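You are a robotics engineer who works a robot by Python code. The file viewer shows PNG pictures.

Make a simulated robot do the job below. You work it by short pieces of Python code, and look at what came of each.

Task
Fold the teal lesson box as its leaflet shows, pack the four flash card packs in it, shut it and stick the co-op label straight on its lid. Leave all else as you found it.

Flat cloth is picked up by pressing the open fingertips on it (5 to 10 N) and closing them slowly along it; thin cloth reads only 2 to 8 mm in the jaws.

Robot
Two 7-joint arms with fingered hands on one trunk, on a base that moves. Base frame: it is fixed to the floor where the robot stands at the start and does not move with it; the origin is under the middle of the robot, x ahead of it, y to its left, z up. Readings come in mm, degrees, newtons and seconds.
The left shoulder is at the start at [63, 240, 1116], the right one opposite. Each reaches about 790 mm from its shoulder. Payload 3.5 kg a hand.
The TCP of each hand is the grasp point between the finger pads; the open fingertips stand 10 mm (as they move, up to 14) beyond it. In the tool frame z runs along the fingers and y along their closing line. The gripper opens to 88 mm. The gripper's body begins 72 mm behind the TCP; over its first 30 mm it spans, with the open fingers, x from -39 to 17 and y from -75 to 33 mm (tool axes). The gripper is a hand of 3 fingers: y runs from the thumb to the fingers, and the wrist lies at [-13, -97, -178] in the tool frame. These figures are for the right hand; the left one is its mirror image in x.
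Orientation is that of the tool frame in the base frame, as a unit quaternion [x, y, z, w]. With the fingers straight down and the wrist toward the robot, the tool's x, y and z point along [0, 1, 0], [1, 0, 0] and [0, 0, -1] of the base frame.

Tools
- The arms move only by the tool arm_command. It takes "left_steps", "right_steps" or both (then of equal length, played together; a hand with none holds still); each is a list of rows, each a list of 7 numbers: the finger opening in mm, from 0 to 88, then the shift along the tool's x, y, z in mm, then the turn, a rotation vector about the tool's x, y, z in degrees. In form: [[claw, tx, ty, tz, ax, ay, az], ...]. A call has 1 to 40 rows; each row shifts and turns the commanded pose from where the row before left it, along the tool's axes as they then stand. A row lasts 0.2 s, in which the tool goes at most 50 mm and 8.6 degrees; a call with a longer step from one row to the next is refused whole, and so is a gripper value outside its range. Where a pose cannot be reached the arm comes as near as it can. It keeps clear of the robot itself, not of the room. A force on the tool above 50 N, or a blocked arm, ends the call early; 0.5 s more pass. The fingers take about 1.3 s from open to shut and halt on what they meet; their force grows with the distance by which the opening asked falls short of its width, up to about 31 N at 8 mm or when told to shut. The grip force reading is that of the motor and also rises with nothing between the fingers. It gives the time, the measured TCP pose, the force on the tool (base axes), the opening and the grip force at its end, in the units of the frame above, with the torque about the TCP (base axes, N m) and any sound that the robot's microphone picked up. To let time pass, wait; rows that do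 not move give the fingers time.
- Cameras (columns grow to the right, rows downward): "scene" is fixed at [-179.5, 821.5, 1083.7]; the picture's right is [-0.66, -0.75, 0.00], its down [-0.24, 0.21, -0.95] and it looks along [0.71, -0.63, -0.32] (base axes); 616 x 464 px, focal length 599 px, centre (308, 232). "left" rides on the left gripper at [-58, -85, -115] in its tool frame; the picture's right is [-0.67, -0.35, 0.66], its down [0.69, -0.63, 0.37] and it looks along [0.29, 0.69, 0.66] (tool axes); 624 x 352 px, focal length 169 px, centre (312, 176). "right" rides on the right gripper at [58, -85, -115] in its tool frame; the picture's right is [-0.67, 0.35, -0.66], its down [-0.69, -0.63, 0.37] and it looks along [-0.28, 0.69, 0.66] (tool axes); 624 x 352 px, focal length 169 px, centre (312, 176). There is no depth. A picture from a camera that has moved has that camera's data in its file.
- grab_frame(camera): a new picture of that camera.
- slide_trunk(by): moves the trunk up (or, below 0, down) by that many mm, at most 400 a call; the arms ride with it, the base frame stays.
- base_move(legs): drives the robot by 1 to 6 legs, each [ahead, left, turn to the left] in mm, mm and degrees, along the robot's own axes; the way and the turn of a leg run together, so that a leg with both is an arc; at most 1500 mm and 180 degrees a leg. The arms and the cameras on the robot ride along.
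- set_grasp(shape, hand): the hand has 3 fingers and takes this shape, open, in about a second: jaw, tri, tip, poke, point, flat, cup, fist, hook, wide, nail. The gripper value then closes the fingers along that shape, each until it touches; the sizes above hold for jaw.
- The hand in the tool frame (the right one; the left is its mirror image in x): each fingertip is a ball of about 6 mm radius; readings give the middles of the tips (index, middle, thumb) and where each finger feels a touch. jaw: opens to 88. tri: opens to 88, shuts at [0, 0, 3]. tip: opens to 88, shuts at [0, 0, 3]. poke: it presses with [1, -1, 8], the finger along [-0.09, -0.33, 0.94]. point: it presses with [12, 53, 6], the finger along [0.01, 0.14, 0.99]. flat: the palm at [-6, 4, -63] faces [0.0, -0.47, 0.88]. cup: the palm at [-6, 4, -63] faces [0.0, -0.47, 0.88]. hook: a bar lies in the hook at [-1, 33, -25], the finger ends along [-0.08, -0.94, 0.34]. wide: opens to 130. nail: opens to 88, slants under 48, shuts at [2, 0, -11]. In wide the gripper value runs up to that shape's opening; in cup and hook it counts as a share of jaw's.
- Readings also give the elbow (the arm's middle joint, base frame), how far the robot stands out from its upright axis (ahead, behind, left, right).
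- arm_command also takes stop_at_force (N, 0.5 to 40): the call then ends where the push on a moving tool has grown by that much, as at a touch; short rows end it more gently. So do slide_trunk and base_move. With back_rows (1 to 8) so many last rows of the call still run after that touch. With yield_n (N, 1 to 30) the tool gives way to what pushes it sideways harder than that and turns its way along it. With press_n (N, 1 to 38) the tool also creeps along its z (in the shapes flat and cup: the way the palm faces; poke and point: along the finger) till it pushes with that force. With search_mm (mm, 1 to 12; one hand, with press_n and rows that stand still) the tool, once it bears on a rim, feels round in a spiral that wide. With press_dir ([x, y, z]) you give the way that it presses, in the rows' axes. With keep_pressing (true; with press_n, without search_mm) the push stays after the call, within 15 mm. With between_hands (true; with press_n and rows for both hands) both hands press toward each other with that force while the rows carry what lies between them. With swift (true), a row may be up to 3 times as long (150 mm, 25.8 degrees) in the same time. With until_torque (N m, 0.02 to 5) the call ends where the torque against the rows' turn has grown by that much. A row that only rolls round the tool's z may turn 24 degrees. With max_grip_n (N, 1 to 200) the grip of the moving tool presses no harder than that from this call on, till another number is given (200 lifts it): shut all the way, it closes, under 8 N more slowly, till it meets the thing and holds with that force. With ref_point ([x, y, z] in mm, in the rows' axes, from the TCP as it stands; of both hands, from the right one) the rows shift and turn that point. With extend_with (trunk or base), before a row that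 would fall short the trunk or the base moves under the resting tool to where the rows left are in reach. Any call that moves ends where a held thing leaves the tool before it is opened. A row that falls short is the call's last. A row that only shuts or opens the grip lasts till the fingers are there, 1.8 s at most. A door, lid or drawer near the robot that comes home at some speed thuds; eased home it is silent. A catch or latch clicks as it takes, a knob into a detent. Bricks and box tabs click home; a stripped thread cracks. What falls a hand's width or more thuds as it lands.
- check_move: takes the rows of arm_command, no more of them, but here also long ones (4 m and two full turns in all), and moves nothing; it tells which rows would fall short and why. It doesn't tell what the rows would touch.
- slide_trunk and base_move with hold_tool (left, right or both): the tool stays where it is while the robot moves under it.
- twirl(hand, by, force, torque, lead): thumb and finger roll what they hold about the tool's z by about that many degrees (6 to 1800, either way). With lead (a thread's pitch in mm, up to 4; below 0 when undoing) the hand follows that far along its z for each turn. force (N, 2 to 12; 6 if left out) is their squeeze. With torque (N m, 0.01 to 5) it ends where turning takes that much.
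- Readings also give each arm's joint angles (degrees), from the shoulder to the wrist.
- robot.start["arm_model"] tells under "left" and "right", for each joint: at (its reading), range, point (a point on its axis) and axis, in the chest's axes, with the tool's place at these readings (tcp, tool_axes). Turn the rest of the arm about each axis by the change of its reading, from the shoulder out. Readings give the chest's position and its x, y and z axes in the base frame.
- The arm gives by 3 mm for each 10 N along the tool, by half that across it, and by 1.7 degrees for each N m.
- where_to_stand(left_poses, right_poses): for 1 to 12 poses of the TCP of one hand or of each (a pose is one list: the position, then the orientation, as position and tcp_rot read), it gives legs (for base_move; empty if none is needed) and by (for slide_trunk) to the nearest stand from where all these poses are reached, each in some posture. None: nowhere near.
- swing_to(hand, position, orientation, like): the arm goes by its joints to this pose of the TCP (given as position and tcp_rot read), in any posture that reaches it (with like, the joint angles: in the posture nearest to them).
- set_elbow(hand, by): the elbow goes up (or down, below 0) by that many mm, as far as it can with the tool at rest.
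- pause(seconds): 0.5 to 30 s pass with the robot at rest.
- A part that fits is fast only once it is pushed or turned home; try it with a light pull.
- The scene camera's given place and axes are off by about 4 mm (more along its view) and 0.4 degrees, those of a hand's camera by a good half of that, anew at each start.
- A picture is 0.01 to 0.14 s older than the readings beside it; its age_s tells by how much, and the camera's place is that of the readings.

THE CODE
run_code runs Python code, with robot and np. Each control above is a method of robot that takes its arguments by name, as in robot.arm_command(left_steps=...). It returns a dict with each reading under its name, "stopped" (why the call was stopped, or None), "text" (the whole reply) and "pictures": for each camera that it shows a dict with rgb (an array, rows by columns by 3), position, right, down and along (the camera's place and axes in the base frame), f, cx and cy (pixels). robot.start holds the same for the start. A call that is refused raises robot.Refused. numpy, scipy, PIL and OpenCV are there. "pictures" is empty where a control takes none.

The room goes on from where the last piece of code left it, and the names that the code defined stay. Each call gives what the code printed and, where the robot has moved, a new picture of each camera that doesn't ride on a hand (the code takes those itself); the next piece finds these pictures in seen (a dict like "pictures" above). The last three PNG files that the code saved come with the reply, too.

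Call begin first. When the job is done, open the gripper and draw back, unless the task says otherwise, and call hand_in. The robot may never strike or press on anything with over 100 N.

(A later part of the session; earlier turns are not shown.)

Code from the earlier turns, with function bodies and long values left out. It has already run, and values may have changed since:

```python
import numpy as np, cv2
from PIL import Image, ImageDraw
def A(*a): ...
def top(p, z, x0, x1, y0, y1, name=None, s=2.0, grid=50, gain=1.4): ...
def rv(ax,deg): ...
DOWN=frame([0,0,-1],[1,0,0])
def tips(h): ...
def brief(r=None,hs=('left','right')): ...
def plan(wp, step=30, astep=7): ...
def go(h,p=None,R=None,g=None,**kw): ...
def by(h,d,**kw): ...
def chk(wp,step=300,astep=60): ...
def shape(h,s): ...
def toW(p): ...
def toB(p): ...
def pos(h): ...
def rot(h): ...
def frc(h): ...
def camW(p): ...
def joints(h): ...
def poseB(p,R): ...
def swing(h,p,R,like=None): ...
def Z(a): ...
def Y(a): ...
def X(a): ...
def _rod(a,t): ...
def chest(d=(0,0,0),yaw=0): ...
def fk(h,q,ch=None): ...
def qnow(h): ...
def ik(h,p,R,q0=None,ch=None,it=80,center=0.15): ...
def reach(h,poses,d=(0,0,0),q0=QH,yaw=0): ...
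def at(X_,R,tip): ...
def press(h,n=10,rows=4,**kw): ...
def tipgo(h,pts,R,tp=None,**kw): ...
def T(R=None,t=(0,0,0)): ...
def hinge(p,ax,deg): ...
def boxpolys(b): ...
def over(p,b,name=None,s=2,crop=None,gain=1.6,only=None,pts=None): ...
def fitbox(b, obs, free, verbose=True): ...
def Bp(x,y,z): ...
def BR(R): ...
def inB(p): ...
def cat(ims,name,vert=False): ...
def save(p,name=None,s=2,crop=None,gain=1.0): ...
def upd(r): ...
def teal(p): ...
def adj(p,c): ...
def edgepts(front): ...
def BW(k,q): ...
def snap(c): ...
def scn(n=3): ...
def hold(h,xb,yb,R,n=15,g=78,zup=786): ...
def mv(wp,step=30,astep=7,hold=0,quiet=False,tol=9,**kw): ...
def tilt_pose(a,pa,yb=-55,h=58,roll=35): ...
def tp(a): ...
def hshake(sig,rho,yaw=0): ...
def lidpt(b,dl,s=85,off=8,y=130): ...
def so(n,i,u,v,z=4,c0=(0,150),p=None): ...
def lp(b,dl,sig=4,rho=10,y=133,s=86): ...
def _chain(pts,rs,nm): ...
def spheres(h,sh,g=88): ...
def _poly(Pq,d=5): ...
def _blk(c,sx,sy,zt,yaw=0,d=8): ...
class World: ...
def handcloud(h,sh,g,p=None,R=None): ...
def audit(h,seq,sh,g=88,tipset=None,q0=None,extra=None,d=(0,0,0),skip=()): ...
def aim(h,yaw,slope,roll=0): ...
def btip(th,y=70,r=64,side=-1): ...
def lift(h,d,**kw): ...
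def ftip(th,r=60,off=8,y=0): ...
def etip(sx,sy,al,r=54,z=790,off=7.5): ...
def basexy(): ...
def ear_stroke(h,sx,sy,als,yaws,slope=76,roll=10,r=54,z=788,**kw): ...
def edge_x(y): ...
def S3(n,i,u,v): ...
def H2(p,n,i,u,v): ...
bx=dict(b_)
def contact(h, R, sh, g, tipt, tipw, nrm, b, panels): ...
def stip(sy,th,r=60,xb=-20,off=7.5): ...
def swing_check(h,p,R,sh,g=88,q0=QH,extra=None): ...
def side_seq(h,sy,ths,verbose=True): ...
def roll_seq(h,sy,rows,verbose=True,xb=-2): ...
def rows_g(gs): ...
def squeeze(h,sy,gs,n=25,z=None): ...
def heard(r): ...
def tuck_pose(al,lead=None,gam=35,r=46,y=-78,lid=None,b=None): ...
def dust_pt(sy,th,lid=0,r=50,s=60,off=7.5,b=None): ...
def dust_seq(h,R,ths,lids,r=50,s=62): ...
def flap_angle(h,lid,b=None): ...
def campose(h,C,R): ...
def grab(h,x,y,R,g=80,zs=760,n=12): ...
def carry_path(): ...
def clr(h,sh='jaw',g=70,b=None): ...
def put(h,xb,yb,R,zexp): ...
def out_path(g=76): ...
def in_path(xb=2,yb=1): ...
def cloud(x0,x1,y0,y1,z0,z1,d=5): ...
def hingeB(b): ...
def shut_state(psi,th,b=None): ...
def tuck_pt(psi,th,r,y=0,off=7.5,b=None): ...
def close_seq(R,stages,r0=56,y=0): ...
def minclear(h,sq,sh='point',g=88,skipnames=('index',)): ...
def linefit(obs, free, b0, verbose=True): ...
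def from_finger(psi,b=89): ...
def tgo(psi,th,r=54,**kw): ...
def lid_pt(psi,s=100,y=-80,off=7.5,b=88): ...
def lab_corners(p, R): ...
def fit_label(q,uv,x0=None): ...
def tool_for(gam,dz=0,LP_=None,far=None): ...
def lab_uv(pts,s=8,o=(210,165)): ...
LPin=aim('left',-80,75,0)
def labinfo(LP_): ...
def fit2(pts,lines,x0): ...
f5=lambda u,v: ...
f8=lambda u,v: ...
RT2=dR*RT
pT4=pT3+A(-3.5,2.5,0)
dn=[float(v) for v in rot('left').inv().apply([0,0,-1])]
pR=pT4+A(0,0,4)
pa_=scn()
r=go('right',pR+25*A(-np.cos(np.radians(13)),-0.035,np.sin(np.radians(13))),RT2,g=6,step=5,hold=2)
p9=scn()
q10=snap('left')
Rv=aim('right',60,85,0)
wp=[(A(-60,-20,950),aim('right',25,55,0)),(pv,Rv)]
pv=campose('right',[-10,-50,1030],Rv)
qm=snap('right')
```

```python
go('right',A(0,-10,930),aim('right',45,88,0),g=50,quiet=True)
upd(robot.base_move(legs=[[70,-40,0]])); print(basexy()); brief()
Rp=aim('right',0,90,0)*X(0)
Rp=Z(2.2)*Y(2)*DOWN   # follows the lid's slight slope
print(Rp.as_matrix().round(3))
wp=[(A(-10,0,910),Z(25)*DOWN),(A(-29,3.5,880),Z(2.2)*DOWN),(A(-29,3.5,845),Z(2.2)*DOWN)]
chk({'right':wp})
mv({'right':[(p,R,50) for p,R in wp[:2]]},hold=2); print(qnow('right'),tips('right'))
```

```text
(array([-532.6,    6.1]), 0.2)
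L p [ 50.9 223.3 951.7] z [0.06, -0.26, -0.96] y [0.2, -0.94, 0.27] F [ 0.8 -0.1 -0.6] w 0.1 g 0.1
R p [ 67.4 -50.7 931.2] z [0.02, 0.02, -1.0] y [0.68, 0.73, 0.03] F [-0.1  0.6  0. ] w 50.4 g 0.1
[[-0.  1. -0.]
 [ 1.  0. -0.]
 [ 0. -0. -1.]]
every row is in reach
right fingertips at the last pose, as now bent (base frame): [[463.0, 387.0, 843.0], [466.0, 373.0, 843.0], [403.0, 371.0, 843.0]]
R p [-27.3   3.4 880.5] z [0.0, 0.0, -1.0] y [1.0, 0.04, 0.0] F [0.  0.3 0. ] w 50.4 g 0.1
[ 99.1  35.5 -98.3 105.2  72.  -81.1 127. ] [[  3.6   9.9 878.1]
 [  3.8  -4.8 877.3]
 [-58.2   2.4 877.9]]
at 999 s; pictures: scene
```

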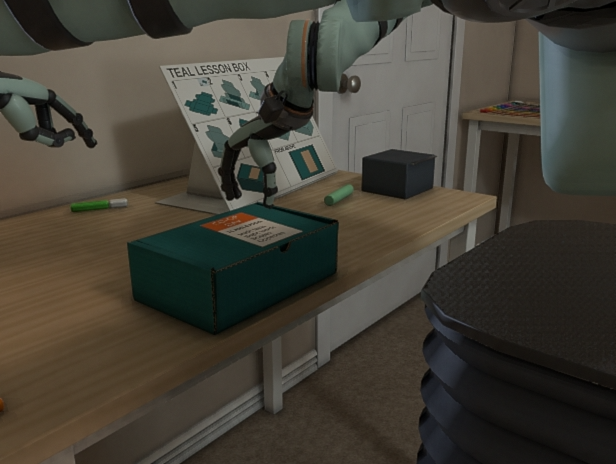

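```python
Rp=Z(2.2)*Y(-2.6)*DOWN
go('right',A(-29,3.5,856),Rp,g=50,hold=2,quiet=True)
r=go('right',A(-29,3.5,834),Rp,step=2,stop_at_force=3); heard(r); print(tips('right'))
for n in (6,12):
    r=press('right',n,rows=8); heard(r); print(tips('right'), r.get('right_mean force'))
p9=scn(); save(p9,'c.png',5,crop=(120,160,350,340),gain=1.8)
```

```text
STOPPED: stopped in row 6 (right hand): the force on the tool changed by as much as was asked; the commanded pose now lies on the row's line, as far along as the tool got
   right_touch : [None, None, [3.9, -34.9, 10.7]]
R p [-30.4   4.8 847.9] z [0.04, 0.01, -1.0] y [1.0, 0.04, 0.04] F [0.4 0.6 0.2] w 50.6 g 0.1
   off right [-1.4  1.3 13.9] 0.3
[[  0.5  11.3 846.7]
 [  0.7  -3.4 845.8]
 [-61.2   3.7 844.1]]
   right_touch : [None, [-8.3, 31.4, 10.2], [3.0, -35.2, 10.5]]
R p [-30.4   4.8 847.4] z [0.04, 0.0, -1.0] y [1.0, 0.04, 0.04] F [0.4 1.3 7.2] w 49.9 g 0.0
[[  0.5  11.3 846.2]
 [  0.7  -3.4 845.3]
 [-62.6   4.1 843.8]] [0.05, 0.73, 5.68]
   right_touch : [None, [-7.6, 30.7, 10.3], [2.8, -35.8, 8.8]]
R p [-30.2   4.9 847.5] z [0.04, 0.0, -1.0] y [1.0, 0.04, 0.04] F [ 1.2  1.2 10.9] w 49.9 g 0.2
[[  0.8  11.4 846.4]
 [  0.9  -3.3 845.5]
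 [-62.4   4.3 843.8]] [0.54, 1.36, 11.17]
at 1005 s; pictures: scene, c.png
```

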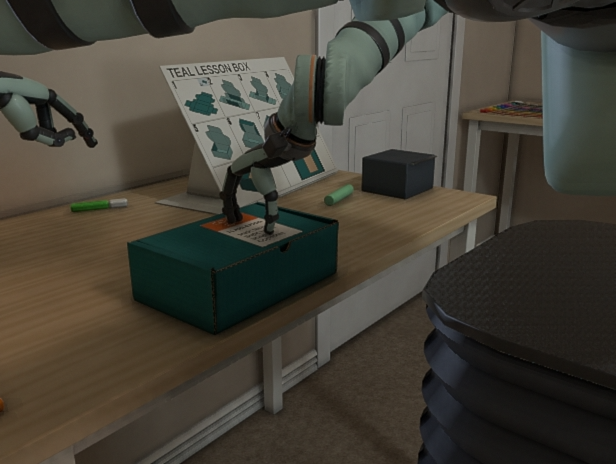

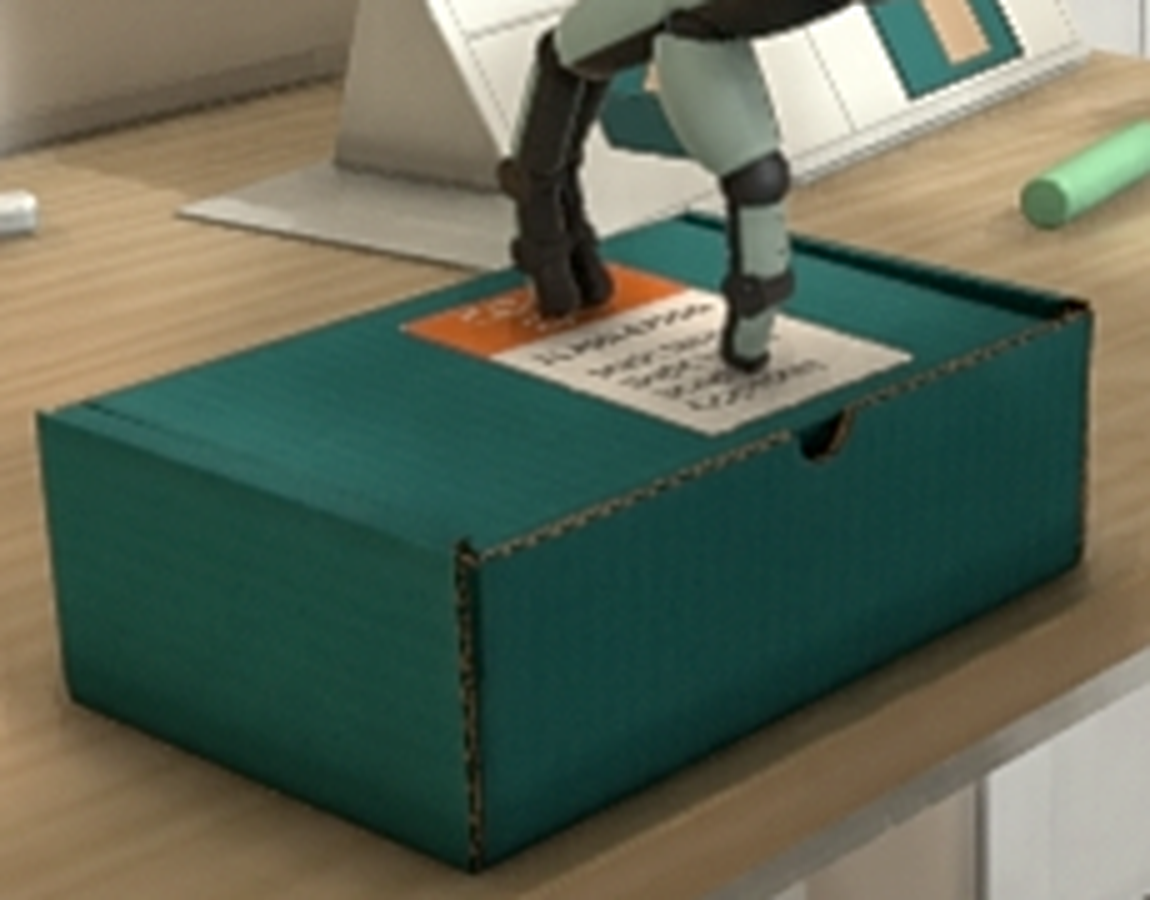

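```python
def dab(dx,dy,g,n=12):
    c=A(-30,3.7,0)+Z(1.3).apply([dx,dy,0])
    go('right',c+A(0,0,858),Rp,g=g,hold=3,quiet=True)
    go('right',c+A(0,0,838),Rp,step=2.5,stop_at_force=3,quiet=True)
    r=press('right',n,rows=7); heard(r); print('  tips',tips('right').round().tolist())
    lift('right',12)
import io,contextlib
lift('right',12)
for dx,dy,g in [(0,24,80),(0,0,80),(0,-22,80),(0,-22,24),(0,0,6),(0,24,24)]:
    buf=io.StringIO()
    with contextlib.redirect_stdout(buf): dab(dx,dy,g)
    print(dx,dy,g,[l for l in buf.getvalue().splitlines() if 'tips' in l or 'heard' in l or 'click' in l or ('F [' in l)][1:3])
go('right',A(-30,3.7,880),Rp,g=50,hold=1)
p9=scn(); save(p9,'c.png',5,crop=(120,160,350,340),gain=1.8)
```

```text
0 24 80 ['R p [-31.3  27.4 846.9] z [0.05, 0.0, -1.0] y [1.0, 0.04, 0.05] F [-2.9 -1.9 13.1] w 75.9 g 0.1', '  tips [[14.0, 34.0, 846.0], [16.0, 19.0, 846.0], [-77.0, 27.0, 842.0]]']
0 0 80 ['R p [-28.4   4.9 846.4] z [0.06, 0.0, -1.0] y [1.0, 0.04, 0.06] F [-2.9 -0.4 13. ] w 80.9 g 0.1', '  tips [[17.0, 12.0, 846.0], [18.0, -3.0, 845.0], [-75.0, 2.0, 842.0]]']
0 -22 80 ['R p [-27.1 -17.8 846.7] z [0.05, 0.0, -1.0] y [1.0, 0.04, 0.05] F [-0.1 -1.4 10.9] w 80.5 g 1.6', '  tips [[17.0, -11.0, 844.0], [18.0, -25.0, 846.0], [-70.0, -19.0, 842.0]]']
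0 -22 24 ['R p [-28.4 -17.5 848.5] z [0.05, 0.01, -1.0] y [1.0, 0.04, 0.05] F [ 3.9  1.4 12.4] w 24.6 g 0.0', '  tips [[-9.0, -12.0, 845.0], [-9.0, -26.0, 845.0], [-48.0, -19.0, 844.0]]']
0 0 6 ['R p [-29.8   2.9 847.9] z [0.04, 0.0, -1.0] y [1.0, 0.04, 0.04] F [-0.5 -0.2 10.8] w 6.9 g 0.2', '  tips [[-20.0, 8.0, 845.0], [-21.0, -6.0, 845.0], [-38.0, 2.0, 846.0]]']
0 24 24 ['R p [-29.9  27.4 848.5] z [0.04, 0.0, -1.0] y [1.0, 0.04, 0.04] F [-1.7  0.5 13.7] w 24.1 g 0.1', '  tips [[-12.0, 33.0, 846.0], [-11.0, 19.0, 847.0], [-48.0, 27.0, 846.0]]']
R p [-31.    1.6 882.5] z [0.05, 0.0, -1.0] y [1.0, 0.04, 0.05] F [-0.5 -0.   0.2] w 51.0 g 0.0
   off right [-1.  -2.1  2.5] 0.2
at 1042 s; pictures: scene, c.png
```

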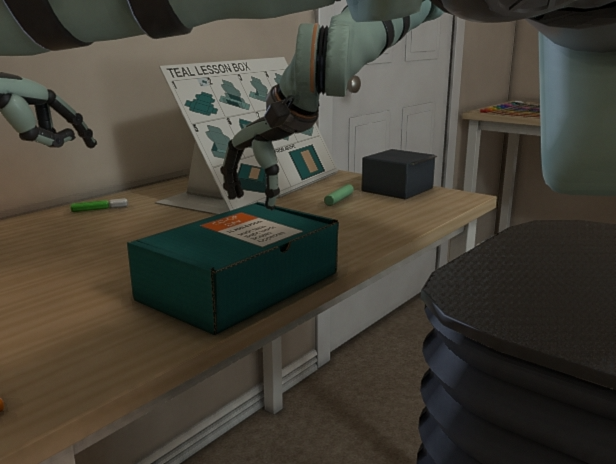

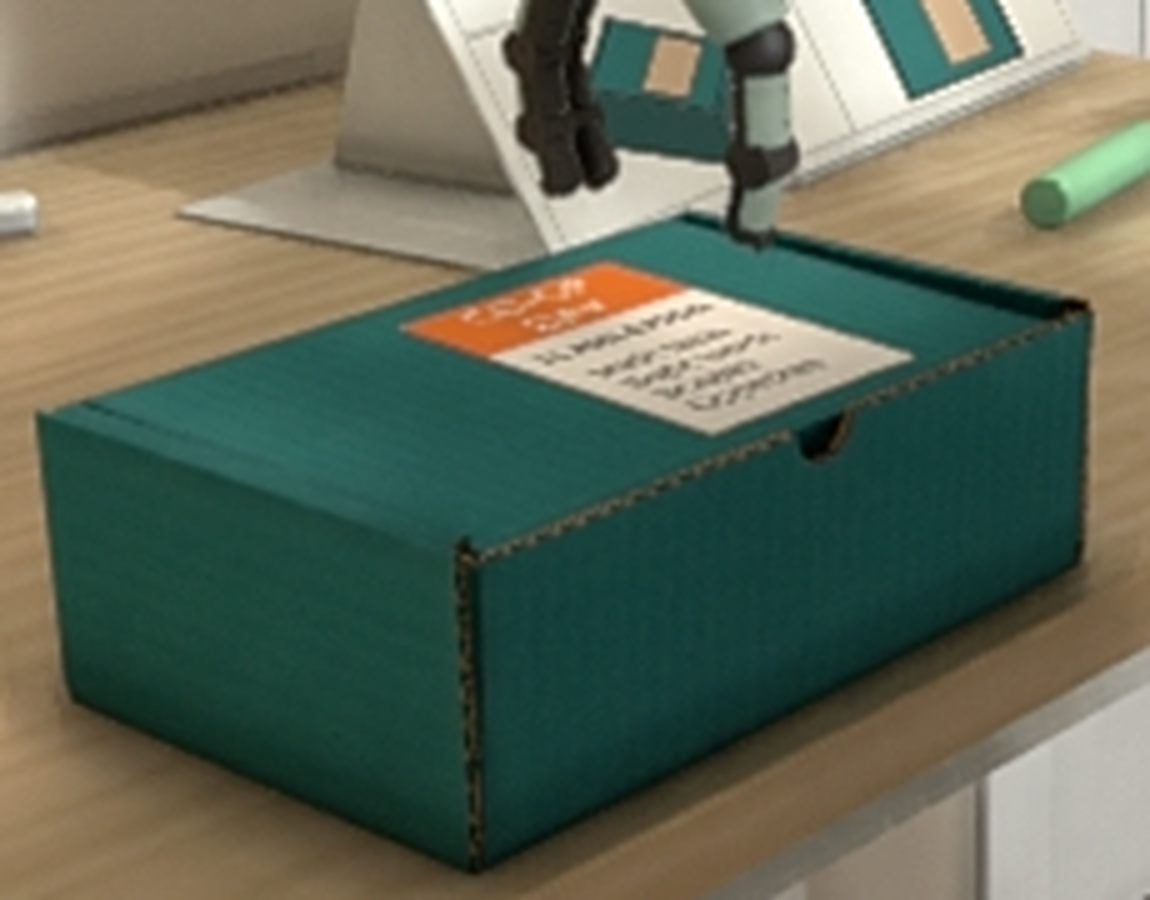

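```python
pb=scn()
go('right',A(-32,3.7,857),Rp,g=50,hold=2,quiet=True)
go('right',A(-32,3.7,838),Rp,step=2,stop_at_force=1.5,quiet=True)
r=press('right',2.5,rows=5); P1=pos('right').copy()
rows=[[50,0,0.75,0,0,0,0]]*8+[[50,0,0,0,0,0,0]]*2
r=upd(robot.arm_command(right_steps=rows,press_n=2.5)); print(pos('right')-P1, frc('right'), r.get('right_mean force'), r['stopped'])
pm=scn()
lift('right',35)
pa_=scn()
Image.fromarray(np.vstack([np.array(save(p,None,8,crop=(190,200,340,262),gain=1.8)) for p in (pb,pa_)])).save('c.png')
def centroid(p):
    a=p['rgb'].astype(float)[205:255,195:310]; m=np.clip((a[...,0]-45)/60,0,1); m[:, :]*=1
    mask=np.zeros(m.shape,np.uint8); cv2.fillPoly(mask,[np.int32([[0,20],[47,3],[112,25],[68,46]])],1); m*=mask
    j,i=np.indices(m.shape); return np.round([(m*i).sum()/m.sum(),(m*j).sum()/m.sum()],2).tolist()
print(centroid(pb),centroid(pa_))
```

```text
STOPPED: stopped in row 5 (right hand): the force on the tool changed by as much as was asked; the commanded pose now lies on the row's line, as far along as the tool got
R p [-32.4   5.4 847.2] z [0.04, 0.0, -1.0] y [1.0, 0.05, 0.04] F [ 0.8  0.5 -0.1] w 48.4 g 0.0
   off right [-0.4  1.7  9.2] 0.4
   right_touch : [None, None, [3.8, -35.8, 9.7]]
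R p [-32.6   5.6 847.2] z [0.04, 0.0, -1.0] y [1.0, 0.04, 0.04] F [-0.3 -0.7  4.1] w 51.4 g 0.0
[ 6.7 -1.   2.3] [ 0.2 -0.7  2.8] [-0.07, -0.18, 1.3] None
[55.88, 23.23] [55.87, 23.22]
at 1050 s; pictures: scene, c.png
```

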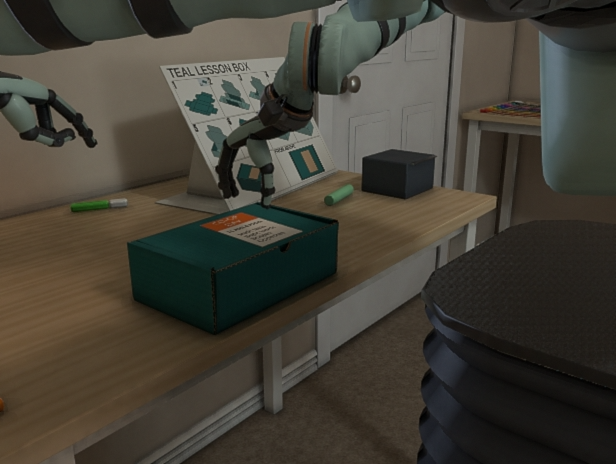

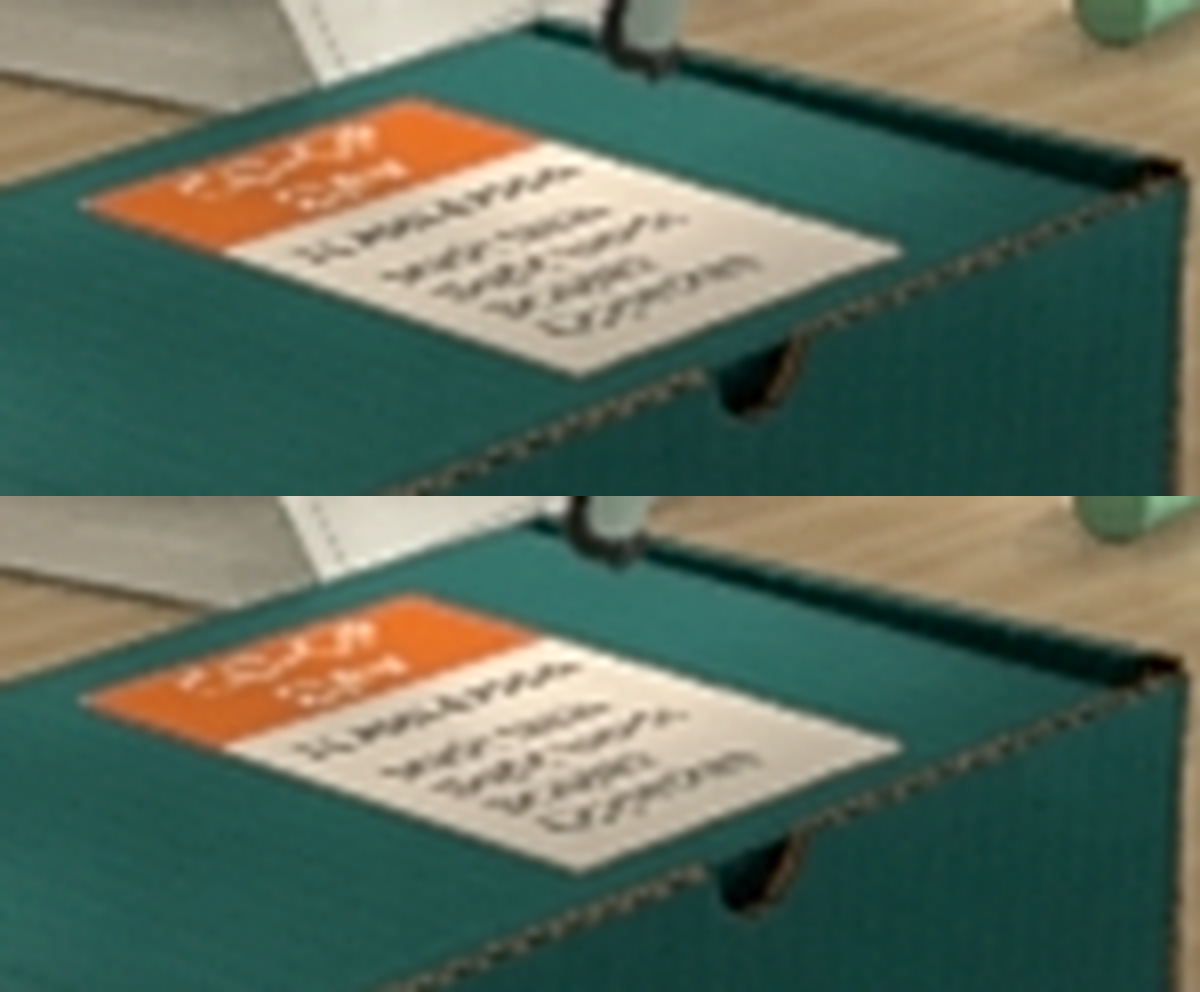

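```python
go('right',A(-34,3.7,857),Rp,g=50,hold=2,quiet=True)
go('right',A(-34,3.7,838),Rp,step=2,stop_at_force=2,quiet=True)
r=press('right',6,rows=6); P1=pos('right').copy()
for i in range(3):
    r=upd(robot.arm_command(right_steps=[[50,0,0.7,0,0,0,0]]*4,press_n=6,keep_pressing=True)); print(pos('right')-P1, frc('right'), tips('right')[:,0], r['stopped'])
lift('right',35)
pa2=scn()
Image.fromarray(np.vstack([np.array(save(p,None,6,crop=(120,195,345,270),gain=1.8)) for p in (pb,pa2)])).save('c.png')
print(centroid(pb),centroid(pa2))
```

```text
STOPPED: stopped in row 7 (right hand): the force on the tool changed by as much as was asked; the commanded pose now lies on the row's line, as far along as the tool got
   right_touch : [None, None, [3.1, -36.0, 10.2]]
R p [-33.7   0.9 848.7] z [0.04, 0.0, -1.0] y [1.0, 0.04, 0.04] F [-0.3  0.9  1.1] w 51.2 g 0.0
   off right [ 0.3 -2.8 10.7] 0.3
   right_touch : [None, [-6.8, 29.6, 10.4], [3.4, -36.1, 10.1]]
R p [-34.2   1.  848.4] z [0.04, 0.0, -1.0] y [1.0, 0.04, 0.04] F [-1.  -0.4  6.6] w 50.8 g 0.0
[ 1.   1.2 -1.1] [-1.5  0.5  5.3] [ -7.2  -5.2 -62.3] None
[ 4.4  2.4 -0.5] [ 0.5 -0.1  5.7] [  0.5   2.  -61.6] None
[ 7.   1.4 -1.3] [-0.9  0.8  4.5] [  3.1   4.6 -61.3] None
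[55.88, 23.23] [55.92, 23.24]
at 1059 s; pictures: scene, c.png
```

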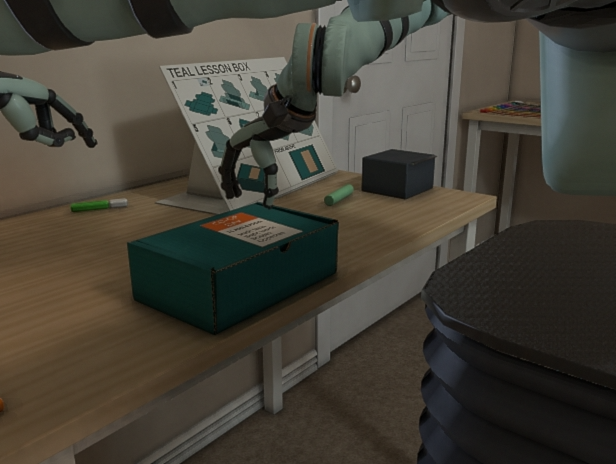

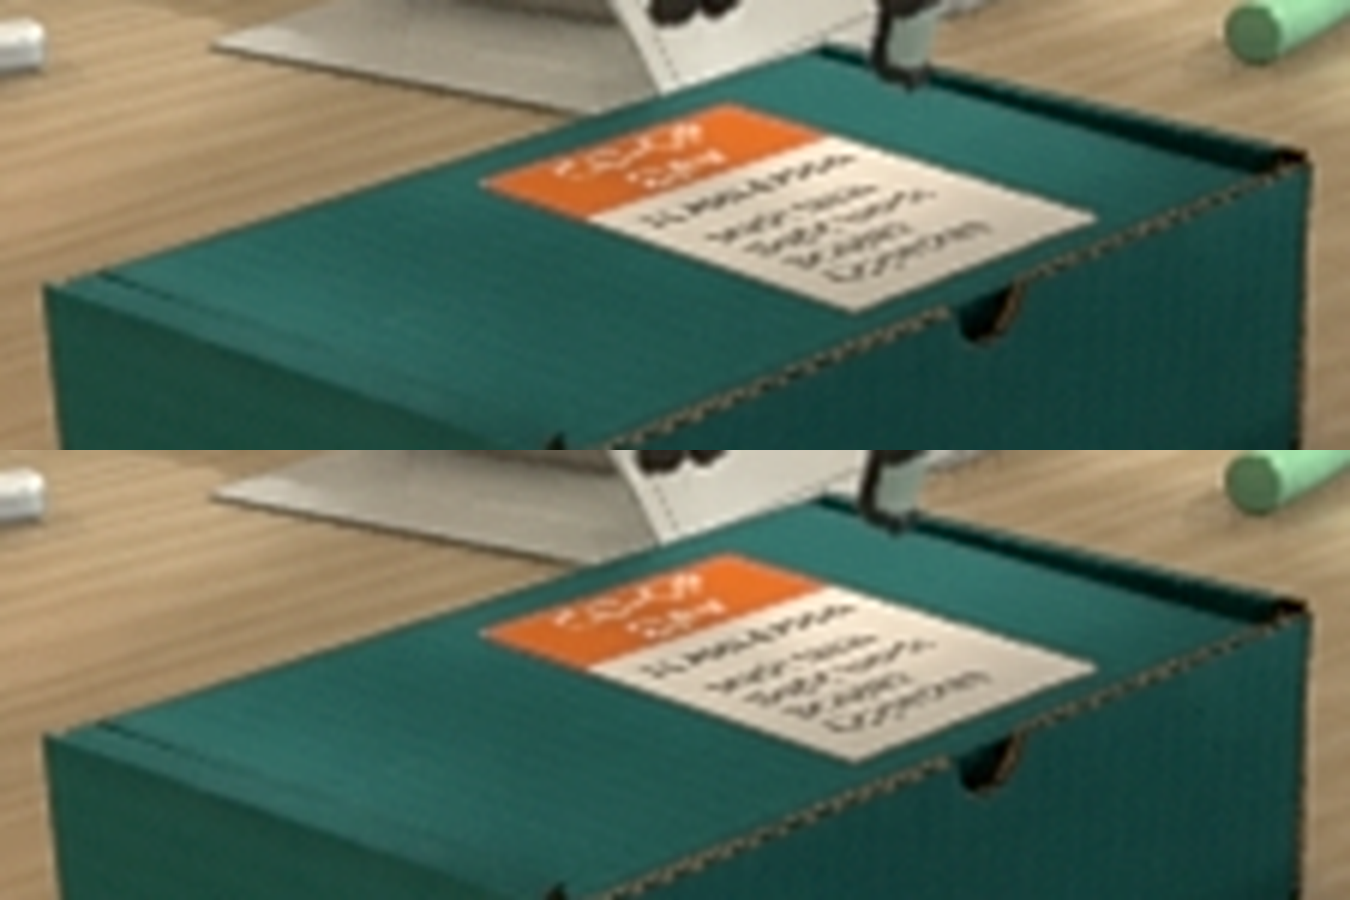

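```python
go('right',A(-30,0,857),Rp,g=50,hold=2,quiet=True)
go('right',A(-30,0,838),Rp,step=2,stop_at_force=2,quiet=True)
r=press('right',6,rows=6); P1=pos('right').copy()
for i in range(3):
    r=upd(robot.arm_command(right_steps=[[50,0.7,0,0,0,0,0]]*4,press_n=6,keep_pressing=True)); print(pos('right')-P1, frc('right'), tips('right')[:,1], r['stopped'])
    pm=scn(); print(centroid(pm))
lift('right',35)
pa2=scn()
Image.fromarray(np.vstack([np.array(save(p,None,6,crop=(120,195,345,270),gain=1.8)) for p in (pb,pa2)])).save('c.png')
print(centroid(pb),centroid(pa2))
```

```text
STOPPED: stopped in row 6 (right hand): the force on the tool changed by as much as was asked; the commanded pose now lies on the row's line, as far along as the tool got
R p [-30.9   1.  848.1] z [0.05, 0.0, -1.0] y [1.0, 0.04, 0.05] F [ 0.3 -0.7  0.3] w 48.8 g 0.1
   off right [-0.9  1.  10.1] 0.4
   right_touch : [None, None, [3.0, -35.9, 10.0]]
R p [-30.9   1.  848.2] z [0.04, 0.01, -1.0] y [1.0, 0.04, 0.04] F [1.  1.3 5.5] w 51.1 g 0.0
[ 1.6  2.6 -0.4] [ 2.  -0.2  6.2] [ 9.8 -4.1  1.8] None
[57.32, 24.58]
[ 1.2  5.9 -1.9] [-0.1 -1.7  3.1] [13.2 -0.7  5.8] None
[57.87, 24.24]
[ 1.   9.  -0.9] [-0.8 -1.9  6.3] [16.3  1.1  9.9] None
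[59.03, 24.22]
[55.88, 23.23] [56.15, 23.19]
at 1067 s; pictures: scene, c.png
```

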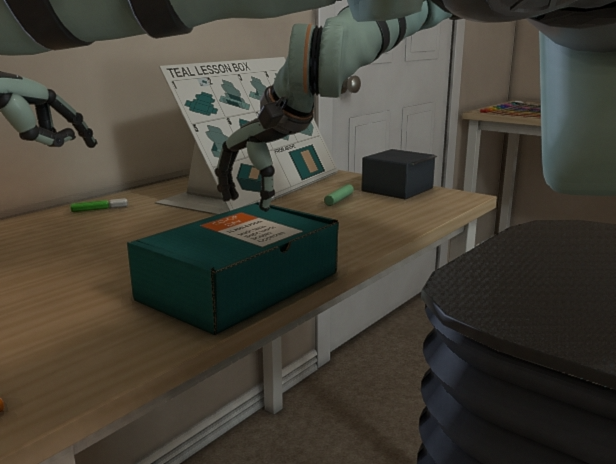

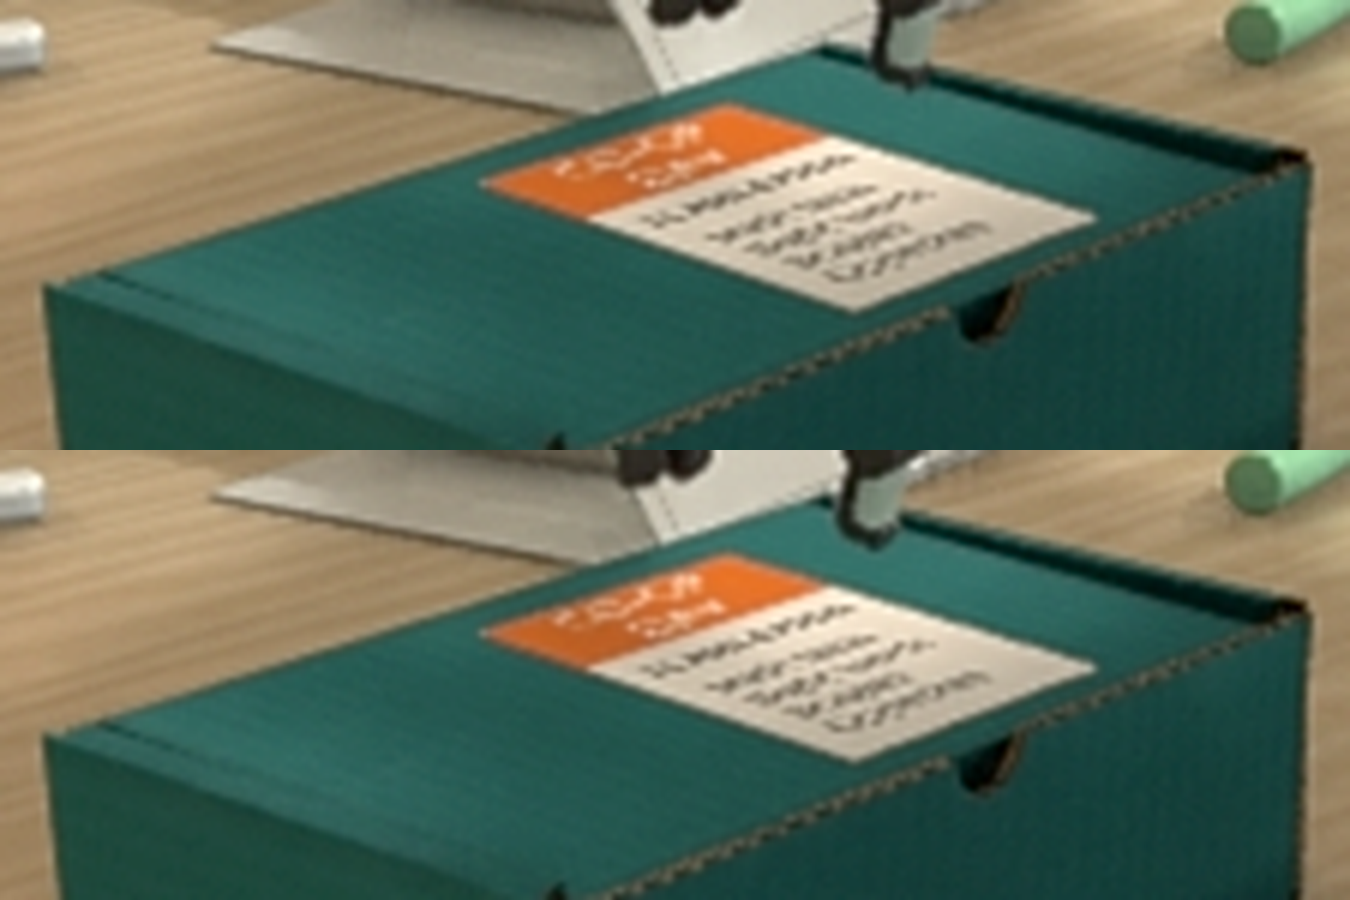

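```python
def rub(g,sgn):
    c=A(-30,3.7,0)+Z(1.3).apply([0,-22 if sgn>0 else 26,0])
    go('right',c+A(0,0,858),Rp,g=g,hold=3,quiet=True)
    go('right',c+A(0,0,838),Rp,step=2.5,stop_at_force=3,quiet=True)
    press('right',11,rows=5)
    r=upd(robot.arm_command(right_steps=[[g,sgn*3.0,0,0,0,0,0]]*16+[[g,0,0,0,0,0,0]]*2,press_n=11)); out=(pos('right'),frc('right'),r['stopped'],'heard' in r['text'])
    lift('right',14); return out
for g,sgn in [(82,1),(48,-1),(14,1)]:
    with contextlib.redirect_stdout(io.StringIO()): o=rub(g,sgn)
    print(o)
go('right',A(-40,0,930),Rp,g=88,quiet=True,max_grip_n=200)
go('left',A(-80,300,980),aim('left',-70,80,0),quiet=True); shape('left','jaw')
Rv=aim('right',50,88,0); pv=campose('right',[-75,-55,1060],Rv)
go('right',pv,Rv,g=88,hold=2)
qm=snap('right'); top(qm,837,-120,70,-110,160,'a.png',s=5,grid=20,gain=1.5)
pa3=scn(); print(centroid(pa3))
```

```text
(array([-31.4,  27.4, 846.1]), array([-0. , -3.1, 10.2]), None, False)
(array([-27.6, -19.6, 847.9]), array([-0.1,  4. , 11.4]), None, False)
(array([-30.7,  28.4, 849.1]), array([-2. , -3.4,  9.2]), None, False)
R p [ 25.9 -19.2 948.7] z [0.02, 0.03, -1.0] y [0.61, 0.79, 0.04] F [ 0.1 -0.9  1. ] w 80.3 g 0.1
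[55.85, 23.37]
at 1104 s; pictures: scene, a.png
```

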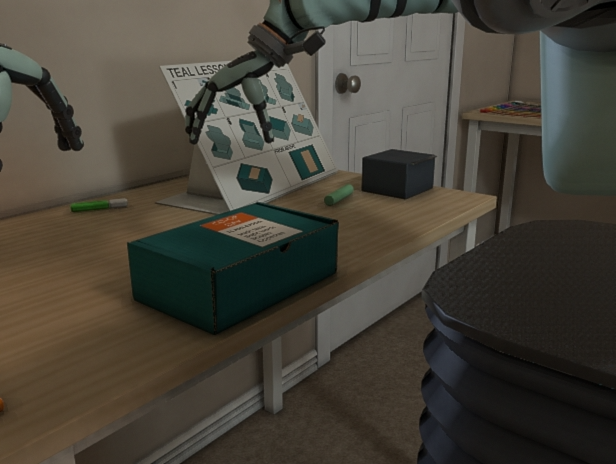

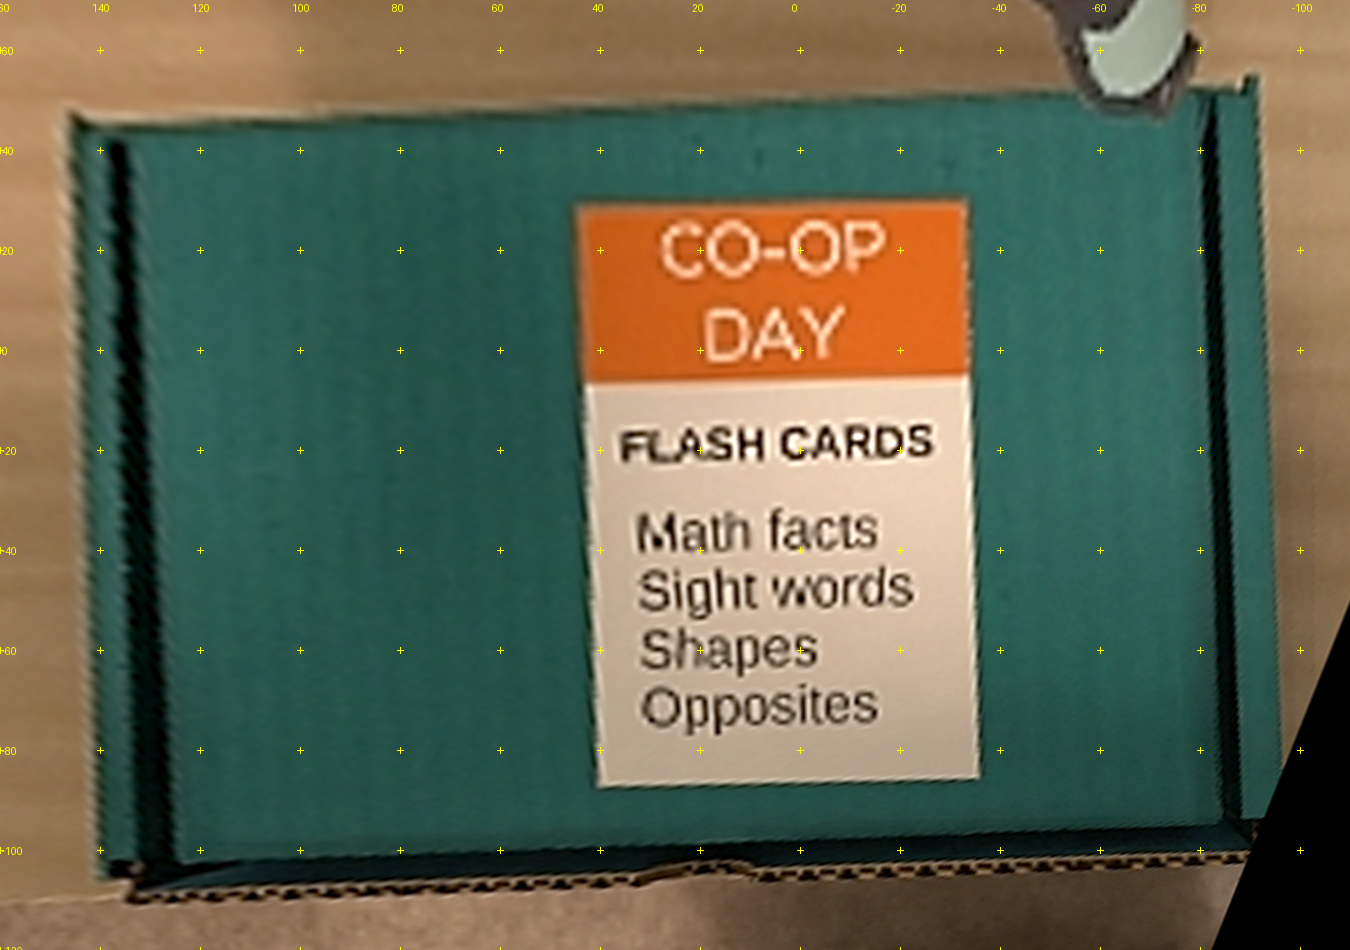

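```python
mv({'right':[(A(-60,-220,990),aim('right',60,80,0),88)],'left':[(A(-70,310,1000),aim('left',-70,80,0),88)]},quiet=True)
upd(robot.base_move(legs=[[-70,0,0]])); 
try: upd(robot.set_elbow(hand='left',by=150))
except Exception as e: print(e)
upd(robot.pause(seconds=20)); brief()
pf=scn(); print(centroid(pf))
s0=robot.start['pictures']['scene']['rgb']
Image.fromarray(np.hstack([np.array(save(p,None,1.6,crop=(0,40,520,440),gain=1.5)) for p in (s0,pf)])).save('a.png')
ql_=snap('left'); save(ql_,'b.png',2,gain=1.3)
```

```text
L p [-138.   310.   999.7] z [0.06, -0.16, -0.99] y [0.38, -0.91, 0.17] F [0.  0.3 0. ] w 85.0 g 0.1
R p [-128.2 -219.1  992.8] z [0.08, 0.15, -0.99] y [0.46, 0.87, 0.17] F [ 0.5 -0.7  0.2] w 80.3 g 0.0
[56.52, 23.65]
at 1134 s; pictures: scene, a.png, b.png
```

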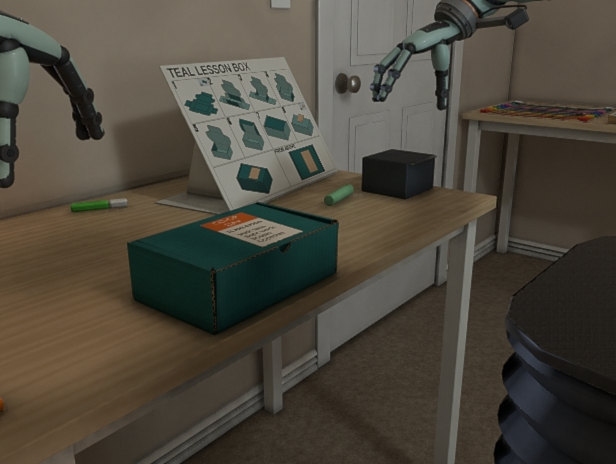

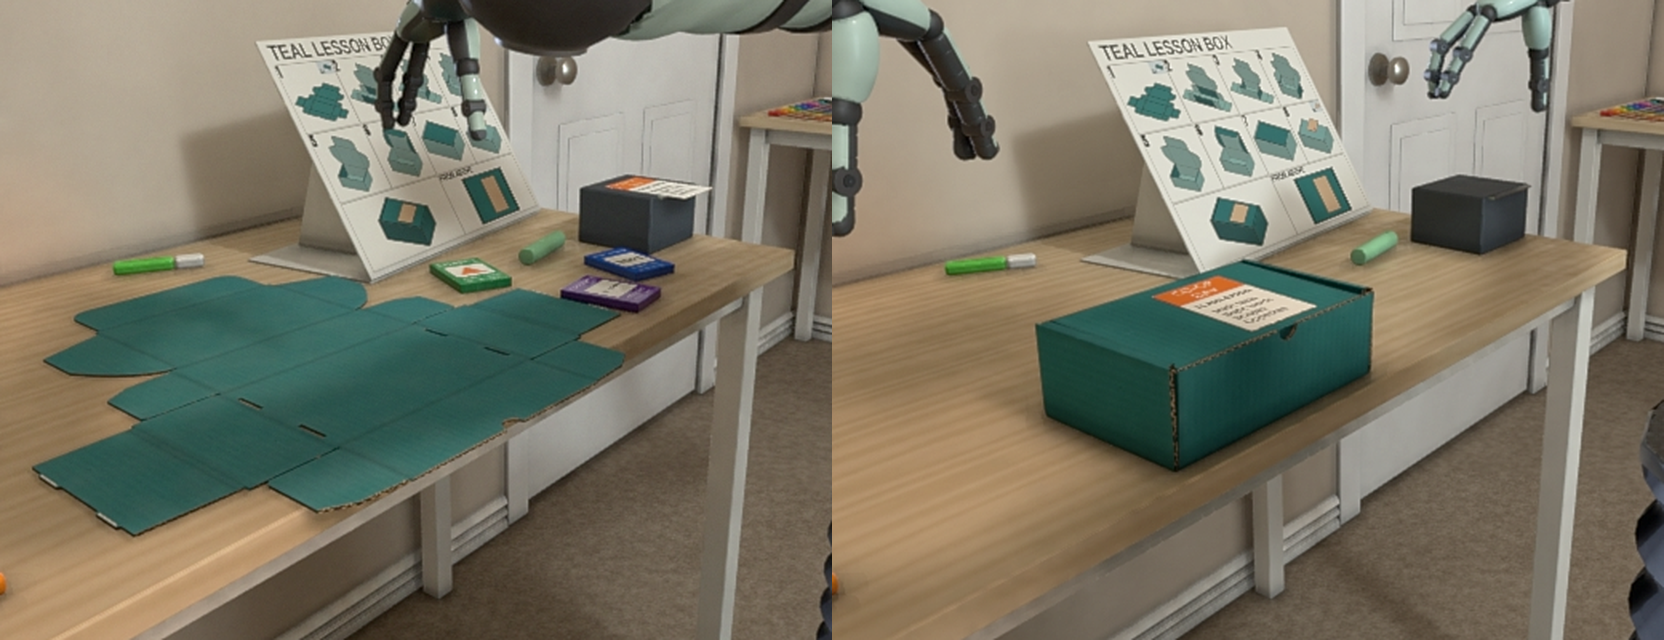

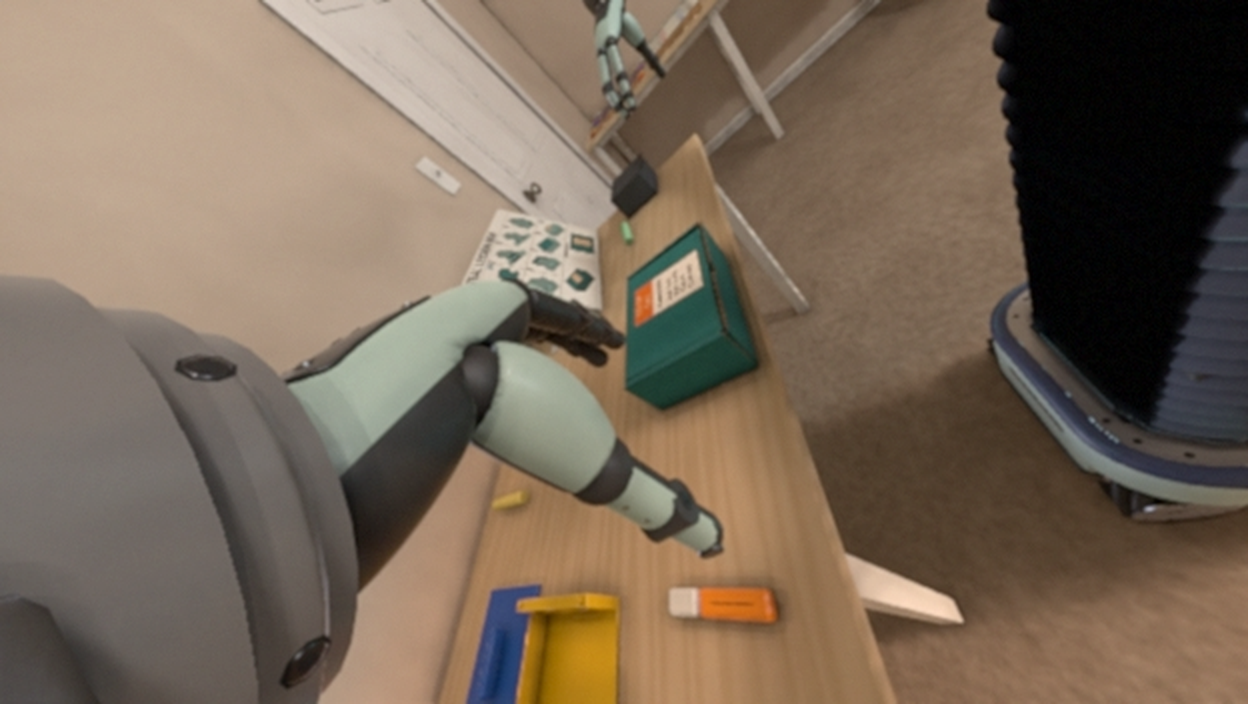

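Request:
hand_in()

```text
Handed in.
```

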